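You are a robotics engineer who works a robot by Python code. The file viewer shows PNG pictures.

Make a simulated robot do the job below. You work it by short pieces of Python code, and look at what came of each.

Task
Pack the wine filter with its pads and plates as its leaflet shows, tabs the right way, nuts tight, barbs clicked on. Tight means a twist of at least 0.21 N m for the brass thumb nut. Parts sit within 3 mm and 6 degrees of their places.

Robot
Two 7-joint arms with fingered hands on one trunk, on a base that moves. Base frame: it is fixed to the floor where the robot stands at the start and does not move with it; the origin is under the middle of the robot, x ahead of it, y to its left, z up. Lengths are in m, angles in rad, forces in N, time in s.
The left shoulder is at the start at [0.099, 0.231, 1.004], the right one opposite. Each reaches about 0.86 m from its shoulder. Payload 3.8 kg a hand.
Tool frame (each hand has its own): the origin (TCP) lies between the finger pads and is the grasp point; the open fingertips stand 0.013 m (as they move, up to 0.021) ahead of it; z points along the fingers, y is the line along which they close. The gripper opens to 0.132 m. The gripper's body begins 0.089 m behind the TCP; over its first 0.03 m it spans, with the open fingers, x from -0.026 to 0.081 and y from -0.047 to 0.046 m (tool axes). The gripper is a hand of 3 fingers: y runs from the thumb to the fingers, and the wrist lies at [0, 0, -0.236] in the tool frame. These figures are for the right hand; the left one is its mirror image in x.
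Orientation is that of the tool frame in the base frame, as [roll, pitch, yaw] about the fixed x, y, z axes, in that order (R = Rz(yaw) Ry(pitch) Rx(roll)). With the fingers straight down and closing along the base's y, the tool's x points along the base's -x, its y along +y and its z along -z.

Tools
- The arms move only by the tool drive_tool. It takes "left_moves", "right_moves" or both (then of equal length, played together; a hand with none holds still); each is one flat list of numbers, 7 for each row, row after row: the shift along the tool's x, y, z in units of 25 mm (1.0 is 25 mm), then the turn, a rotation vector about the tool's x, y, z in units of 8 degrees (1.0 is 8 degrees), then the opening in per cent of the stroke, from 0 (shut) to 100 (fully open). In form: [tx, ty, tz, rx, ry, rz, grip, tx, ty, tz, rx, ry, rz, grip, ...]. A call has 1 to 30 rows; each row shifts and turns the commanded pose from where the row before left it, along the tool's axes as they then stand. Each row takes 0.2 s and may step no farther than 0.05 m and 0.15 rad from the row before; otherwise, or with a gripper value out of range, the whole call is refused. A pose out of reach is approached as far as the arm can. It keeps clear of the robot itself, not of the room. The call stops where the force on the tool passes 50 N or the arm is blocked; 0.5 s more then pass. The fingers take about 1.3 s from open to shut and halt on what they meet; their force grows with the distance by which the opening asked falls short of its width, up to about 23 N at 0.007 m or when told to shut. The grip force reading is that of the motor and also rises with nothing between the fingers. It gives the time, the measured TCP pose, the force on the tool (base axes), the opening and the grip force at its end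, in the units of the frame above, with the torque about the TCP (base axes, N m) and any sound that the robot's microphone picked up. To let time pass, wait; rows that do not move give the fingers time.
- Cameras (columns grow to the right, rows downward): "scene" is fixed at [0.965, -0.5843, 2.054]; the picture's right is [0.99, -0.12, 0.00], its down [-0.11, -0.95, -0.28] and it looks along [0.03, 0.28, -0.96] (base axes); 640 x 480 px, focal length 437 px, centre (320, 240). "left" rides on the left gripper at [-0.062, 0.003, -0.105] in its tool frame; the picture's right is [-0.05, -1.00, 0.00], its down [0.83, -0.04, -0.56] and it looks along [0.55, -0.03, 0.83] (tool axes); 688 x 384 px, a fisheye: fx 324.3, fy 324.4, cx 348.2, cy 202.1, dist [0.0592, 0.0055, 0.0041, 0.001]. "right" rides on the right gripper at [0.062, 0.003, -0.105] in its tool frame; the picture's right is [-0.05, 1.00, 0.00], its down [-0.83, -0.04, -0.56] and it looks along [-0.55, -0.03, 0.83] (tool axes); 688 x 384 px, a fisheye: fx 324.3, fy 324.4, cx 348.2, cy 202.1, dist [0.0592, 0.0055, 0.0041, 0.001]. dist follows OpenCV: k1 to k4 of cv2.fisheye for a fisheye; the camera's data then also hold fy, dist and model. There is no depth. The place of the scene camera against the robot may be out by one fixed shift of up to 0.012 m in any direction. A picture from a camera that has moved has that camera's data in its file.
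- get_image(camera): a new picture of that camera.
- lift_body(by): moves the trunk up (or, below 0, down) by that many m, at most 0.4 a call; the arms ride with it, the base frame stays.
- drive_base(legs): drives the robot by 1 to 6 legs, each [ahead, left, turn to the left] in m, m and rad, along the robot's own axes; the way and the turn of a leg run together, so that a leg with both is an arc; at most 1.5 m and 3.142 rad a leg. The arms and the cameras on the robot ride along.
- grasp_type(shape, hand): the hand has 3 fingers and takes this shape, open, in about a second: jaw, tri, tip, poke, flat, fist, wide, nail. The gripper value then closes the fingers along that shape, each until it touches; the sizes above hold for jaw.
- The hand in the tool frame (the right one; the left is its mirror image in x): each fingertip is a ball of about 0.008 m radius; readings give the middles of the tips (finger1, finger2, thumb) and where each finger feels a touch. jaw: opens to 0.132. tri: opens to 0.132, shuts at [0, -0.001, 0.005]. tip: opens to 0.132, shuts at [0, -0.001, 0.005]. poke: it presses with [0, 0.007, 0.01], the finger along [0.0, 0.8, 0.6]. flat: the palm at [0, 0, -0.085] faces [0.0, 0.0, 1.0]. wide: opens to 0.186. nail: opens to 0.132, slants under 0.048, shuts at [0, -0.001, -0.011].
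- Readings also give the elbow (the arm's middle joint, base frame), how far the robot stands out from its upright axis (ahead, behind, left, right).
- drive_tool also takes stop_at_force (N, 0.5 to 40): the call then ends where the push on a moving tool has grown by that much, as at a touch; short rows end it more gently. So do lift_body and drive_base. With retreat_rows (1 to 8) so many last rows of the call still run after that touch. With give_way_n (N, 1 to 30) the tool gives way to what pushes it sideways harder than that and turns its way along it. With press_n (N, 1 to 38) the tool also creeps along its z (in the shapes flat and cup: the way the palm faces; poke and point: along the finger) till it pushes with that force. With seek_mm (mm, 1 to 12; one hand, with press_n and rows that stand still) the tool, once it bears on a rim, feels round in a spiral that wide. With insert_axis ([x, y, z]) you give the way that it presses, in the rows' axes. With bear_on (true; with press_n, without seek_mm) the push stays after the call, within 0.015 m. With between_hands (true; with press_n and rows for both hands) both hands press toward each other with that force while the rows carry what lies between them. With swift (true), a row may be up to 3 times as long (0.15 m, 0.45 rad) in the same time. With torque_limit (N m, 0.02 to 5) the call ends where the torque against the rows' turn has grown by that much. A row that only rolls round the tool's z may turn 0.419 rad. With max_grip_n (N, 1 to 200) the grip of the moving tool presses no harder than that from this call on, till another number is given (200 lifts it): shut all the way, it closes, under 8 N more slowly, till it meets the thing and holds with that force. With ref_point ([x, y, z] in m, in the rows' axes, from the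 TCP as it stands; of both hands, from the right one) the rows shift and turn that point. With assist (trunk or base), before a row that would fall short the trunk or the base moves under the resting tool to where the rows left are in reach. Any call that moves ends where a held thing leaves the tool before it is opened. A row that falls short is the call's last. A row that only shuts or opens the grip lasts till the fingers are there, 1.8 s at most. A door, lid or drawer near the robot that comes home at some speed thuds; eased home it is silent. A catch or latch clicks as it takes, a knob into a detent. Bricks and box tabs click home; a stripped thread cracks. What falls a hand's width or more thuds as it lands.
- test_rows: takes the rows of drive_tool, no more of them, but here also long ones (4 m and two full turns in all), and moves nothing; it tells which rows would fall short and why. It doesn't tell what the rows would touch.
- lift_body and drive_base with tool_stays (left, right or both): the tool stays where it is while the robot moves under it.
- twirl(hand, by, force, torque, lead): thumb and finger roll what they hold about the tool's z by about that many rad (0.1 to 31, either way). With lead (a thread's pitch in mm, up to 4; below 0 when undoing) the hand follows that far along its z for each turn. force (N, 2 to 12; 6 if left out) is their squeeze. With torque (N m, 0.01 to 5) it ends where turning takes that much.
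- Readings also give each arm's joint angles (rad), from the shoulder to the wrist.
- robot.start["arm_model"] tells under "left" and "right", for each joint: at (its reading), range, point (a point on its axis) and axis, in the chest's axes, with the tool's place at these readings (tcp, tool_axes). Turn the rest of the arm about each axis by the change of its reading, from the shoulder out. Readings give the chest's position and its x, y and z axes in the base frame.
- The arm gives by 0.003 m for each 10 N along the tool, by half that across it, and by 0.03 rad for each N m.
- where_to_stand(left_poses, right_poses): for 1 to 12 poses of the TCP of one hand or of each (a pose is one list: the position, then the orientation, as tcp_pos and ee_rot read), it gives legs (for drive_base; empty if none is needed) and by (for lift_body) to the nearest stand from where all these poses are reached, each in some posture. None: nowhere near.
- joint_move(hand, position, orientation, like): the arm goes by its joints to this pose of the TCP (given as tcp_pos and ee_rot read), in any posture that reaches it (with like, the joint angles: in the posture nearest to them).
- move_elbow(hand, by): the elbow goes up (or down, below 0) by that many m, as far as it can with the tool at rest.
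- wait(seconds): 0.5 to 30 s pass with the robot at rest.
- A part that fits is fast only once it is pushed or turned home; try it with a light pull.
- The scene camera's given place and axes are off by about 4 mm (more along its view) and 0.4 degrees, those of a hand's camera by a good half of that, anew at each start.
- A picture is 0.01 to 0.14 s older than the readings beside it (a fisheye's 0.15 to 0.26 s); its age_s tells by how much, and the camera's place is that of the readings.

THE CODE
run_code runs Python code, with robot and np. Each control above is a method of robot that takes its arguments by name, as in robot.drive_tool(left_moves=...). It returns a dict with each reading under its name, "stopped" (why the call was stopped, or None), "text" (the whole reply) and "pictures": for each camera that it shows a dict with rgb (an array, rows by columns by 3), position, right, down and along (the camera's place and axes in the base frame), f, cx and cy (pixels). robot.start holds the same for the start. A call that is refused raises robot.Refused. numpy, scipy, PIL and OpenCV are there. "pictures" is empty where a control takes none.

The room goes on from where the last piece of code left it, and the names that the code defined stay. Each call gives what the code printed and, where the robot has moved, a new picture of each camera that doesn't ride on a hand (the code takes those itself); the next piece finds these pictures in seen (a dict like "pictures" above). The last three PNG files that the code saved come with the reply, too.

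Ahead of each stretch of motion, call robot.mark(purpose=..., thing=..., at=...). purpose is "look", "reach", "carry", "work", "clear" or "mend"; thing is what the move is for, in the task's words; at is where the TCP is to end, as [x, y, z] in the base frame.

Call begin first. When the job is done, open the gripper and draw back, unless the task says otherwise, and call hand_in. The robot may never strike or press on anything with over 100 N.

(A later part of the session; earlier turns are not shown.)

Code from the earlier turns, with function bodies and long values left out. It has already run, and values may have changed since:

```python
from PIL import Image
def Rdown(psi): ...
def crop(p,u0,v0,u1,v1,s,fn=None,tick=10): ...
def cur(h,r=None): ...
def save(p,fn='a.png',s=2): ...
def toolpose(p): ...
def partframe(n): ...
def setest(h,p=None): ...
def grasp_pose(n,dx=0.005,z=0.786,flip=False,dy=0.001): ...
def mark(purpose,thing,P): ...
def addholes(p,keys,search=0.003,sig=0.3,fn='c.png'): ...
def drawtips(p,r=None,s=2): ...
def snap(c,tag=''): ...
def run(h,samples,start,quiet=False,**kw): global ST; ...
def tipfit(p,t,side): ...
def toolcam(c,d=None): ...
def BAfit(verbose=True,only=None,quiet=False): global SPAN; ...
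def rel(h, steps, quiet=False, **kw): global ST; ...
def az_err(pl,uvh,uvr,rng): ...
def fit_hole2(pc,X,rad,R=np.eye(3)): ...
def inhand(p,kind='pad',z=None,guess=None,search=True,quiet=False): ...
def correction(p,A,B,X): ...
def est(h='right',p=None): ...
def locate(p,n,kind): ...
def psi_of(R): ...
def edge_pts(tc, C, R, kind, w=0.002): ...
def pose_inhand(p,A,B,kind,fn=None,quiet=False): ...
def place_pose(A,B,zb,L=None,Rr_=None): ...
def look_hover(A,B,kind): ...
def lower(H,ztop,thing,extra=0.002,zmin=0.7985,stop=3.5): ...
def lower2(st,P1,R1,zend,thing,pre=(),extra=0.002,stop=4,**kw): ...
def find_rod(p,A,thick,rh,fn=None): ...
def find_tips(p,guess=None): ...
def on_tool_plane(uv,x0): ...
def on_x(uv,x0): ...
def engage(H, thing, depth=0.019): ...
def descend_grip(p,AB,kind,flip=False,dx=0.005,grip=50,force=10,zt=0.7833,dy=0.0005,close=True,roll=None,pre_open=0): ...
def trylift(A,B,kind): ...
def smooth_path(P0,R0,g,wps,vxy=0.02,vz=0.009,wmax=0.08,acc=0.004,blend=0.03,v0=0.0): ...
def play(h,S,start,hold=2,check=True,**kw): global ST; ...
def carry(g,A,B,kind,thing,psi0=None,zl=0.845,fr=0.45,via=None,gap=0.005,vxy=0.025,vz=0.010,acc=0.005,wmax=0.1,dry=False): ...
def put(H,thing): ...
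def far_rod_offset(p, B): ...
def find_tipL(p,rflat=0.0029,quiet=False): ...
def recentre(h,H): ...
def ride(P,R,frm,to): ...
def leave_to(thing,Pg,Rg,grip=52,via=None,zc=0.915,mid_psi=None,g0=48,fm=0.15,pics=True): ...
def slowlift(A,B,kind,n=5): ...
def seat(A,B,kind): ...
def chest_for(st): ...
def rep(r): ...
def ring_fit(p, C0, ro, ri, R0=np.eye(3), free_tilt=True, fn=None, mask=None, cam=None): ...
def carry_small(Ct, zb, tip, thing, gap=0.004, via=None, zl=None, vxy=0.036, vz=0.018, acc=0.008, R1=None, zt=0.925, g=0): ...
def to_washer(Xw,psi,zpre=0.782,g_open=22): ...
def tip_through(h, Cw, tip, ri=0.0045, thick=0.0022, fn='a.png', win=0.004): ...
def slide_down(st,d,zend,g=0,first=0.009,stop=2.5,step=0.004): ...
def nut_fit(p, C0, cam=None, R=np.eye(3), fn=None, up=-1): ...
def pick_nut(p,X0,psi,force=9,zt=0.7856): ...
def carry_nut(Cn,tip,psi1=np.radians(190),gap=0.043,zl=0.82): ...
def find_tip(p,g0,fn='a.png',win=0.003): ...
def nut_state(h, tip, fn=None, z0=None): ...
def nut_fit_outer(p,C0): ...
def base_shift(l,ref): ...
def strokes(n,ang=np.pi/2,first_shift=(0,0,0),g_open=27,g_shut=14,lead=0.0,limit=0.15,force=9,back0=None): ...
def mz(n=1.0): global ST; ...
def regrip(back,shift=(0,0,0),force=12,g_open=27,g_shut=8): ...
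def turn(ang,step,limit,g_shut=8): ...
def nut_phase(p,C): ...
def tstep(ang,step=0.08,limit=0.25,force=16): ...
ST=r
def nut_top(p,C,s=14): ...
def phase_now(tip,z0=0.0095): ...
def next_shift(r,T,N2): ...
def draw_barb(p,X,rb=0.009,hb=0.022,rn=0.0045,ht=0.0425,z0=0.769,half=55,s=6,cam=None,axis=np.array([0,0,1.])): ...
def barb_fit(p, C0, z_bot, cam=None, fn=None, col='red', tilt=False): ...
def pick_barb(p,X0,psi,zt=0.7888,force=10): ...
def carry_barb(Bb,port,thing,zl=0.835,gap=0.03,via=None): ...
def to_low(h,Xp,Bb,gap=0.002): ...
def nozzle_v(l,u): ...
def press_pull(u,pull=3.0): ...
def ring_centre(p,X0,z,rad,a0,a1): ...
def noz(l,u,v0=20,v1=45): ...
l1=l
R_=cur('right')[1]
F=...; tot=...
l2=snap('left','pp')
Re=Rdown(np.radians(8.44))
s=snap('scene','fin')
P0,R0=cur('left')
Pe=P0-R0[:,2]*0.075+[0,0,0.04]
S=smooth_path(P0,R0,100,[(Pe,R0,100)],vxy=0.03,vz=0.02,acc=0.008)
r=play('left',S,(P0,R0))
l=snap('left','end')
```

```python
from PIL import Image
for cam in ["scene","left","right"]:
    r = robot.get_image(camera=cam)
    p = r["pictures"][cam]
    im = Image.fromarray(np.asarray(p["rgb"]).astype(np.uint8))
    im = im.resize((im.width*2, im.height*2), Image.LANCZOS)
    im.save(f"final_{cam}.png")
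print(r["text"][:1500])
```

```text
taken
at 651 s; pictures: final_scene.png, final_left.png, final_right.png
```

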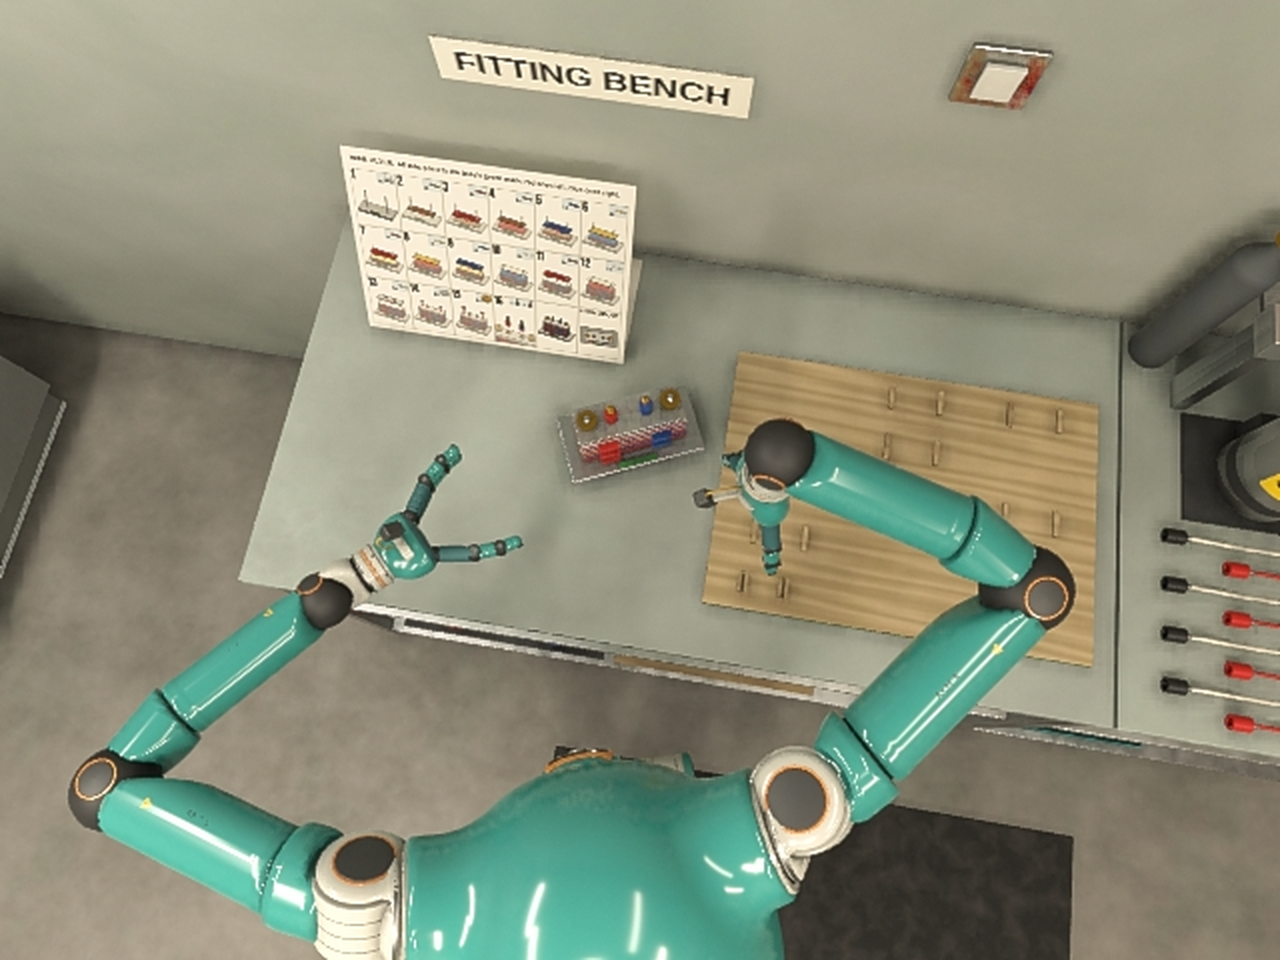

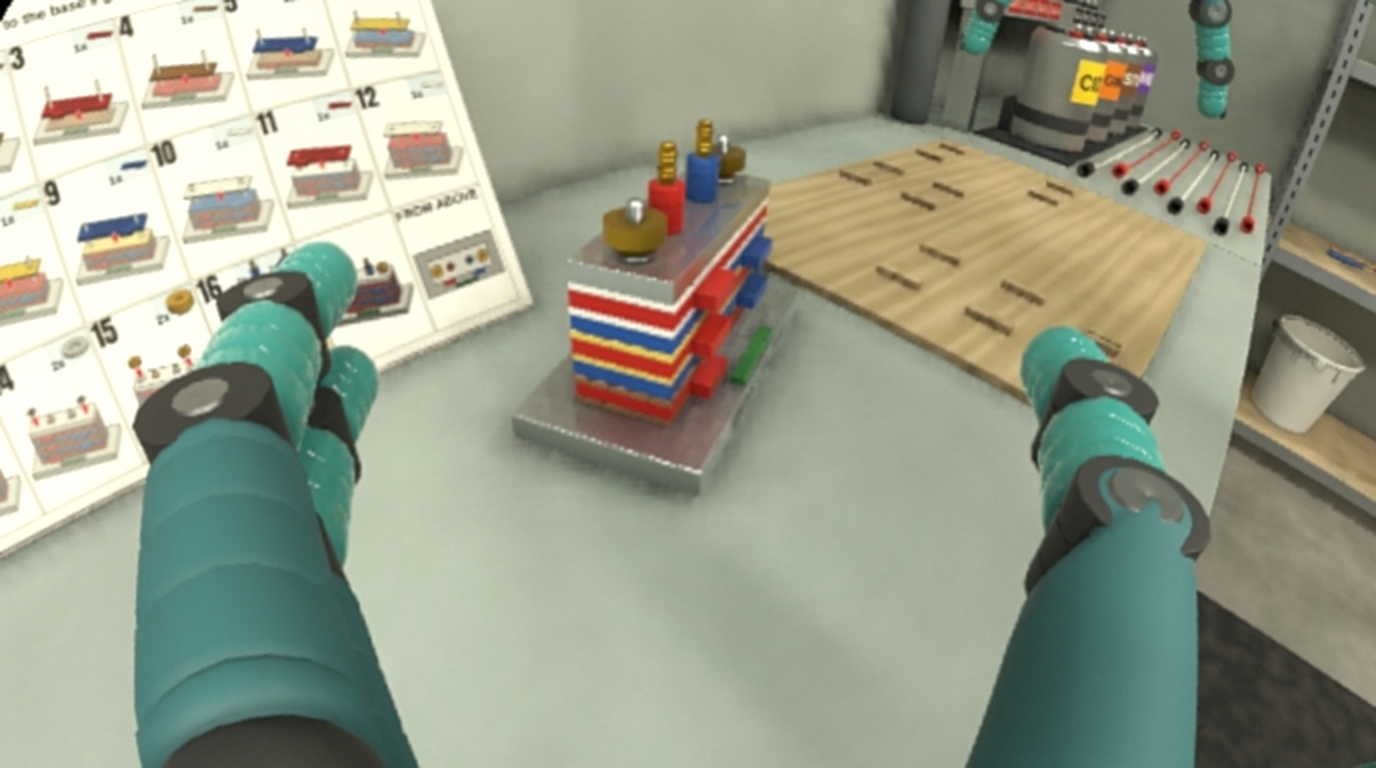

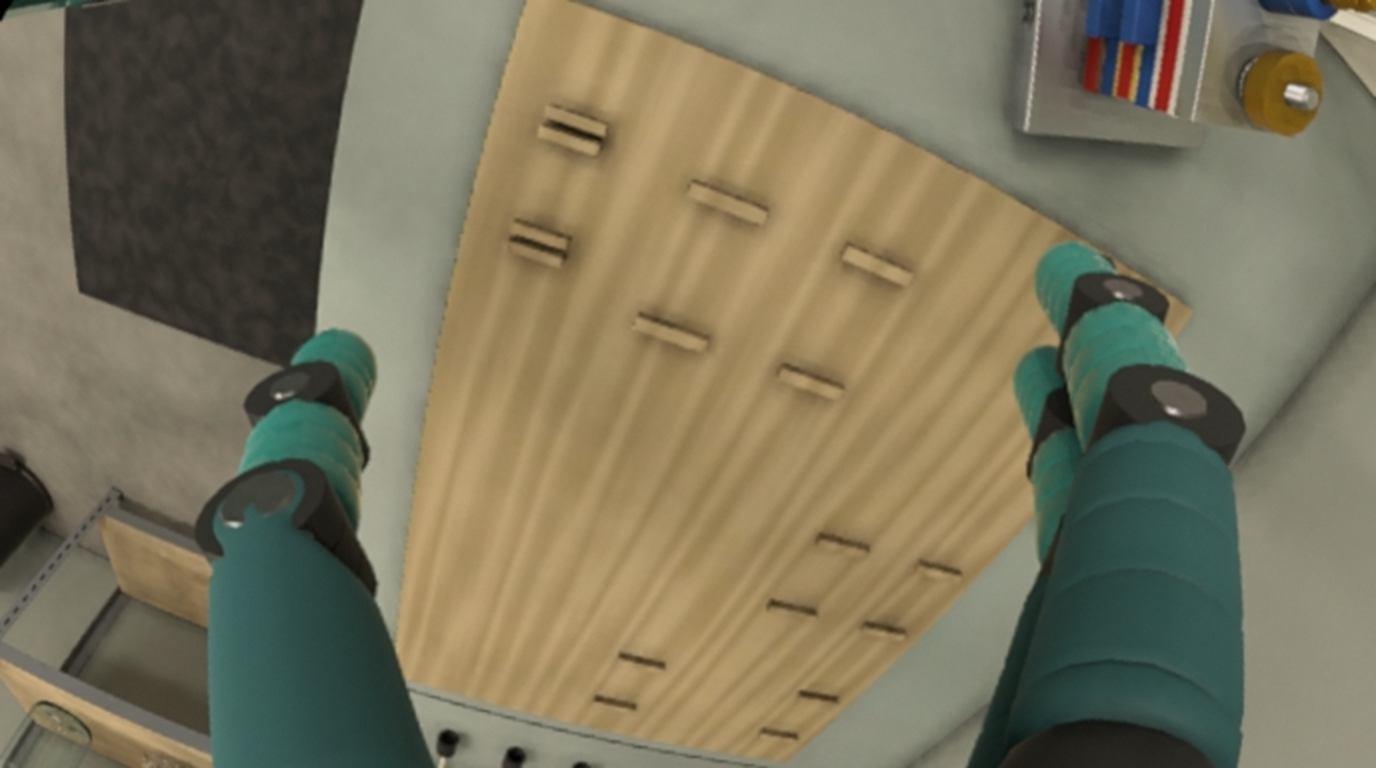

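Request:
hand_in()

```text
Handed in.
```

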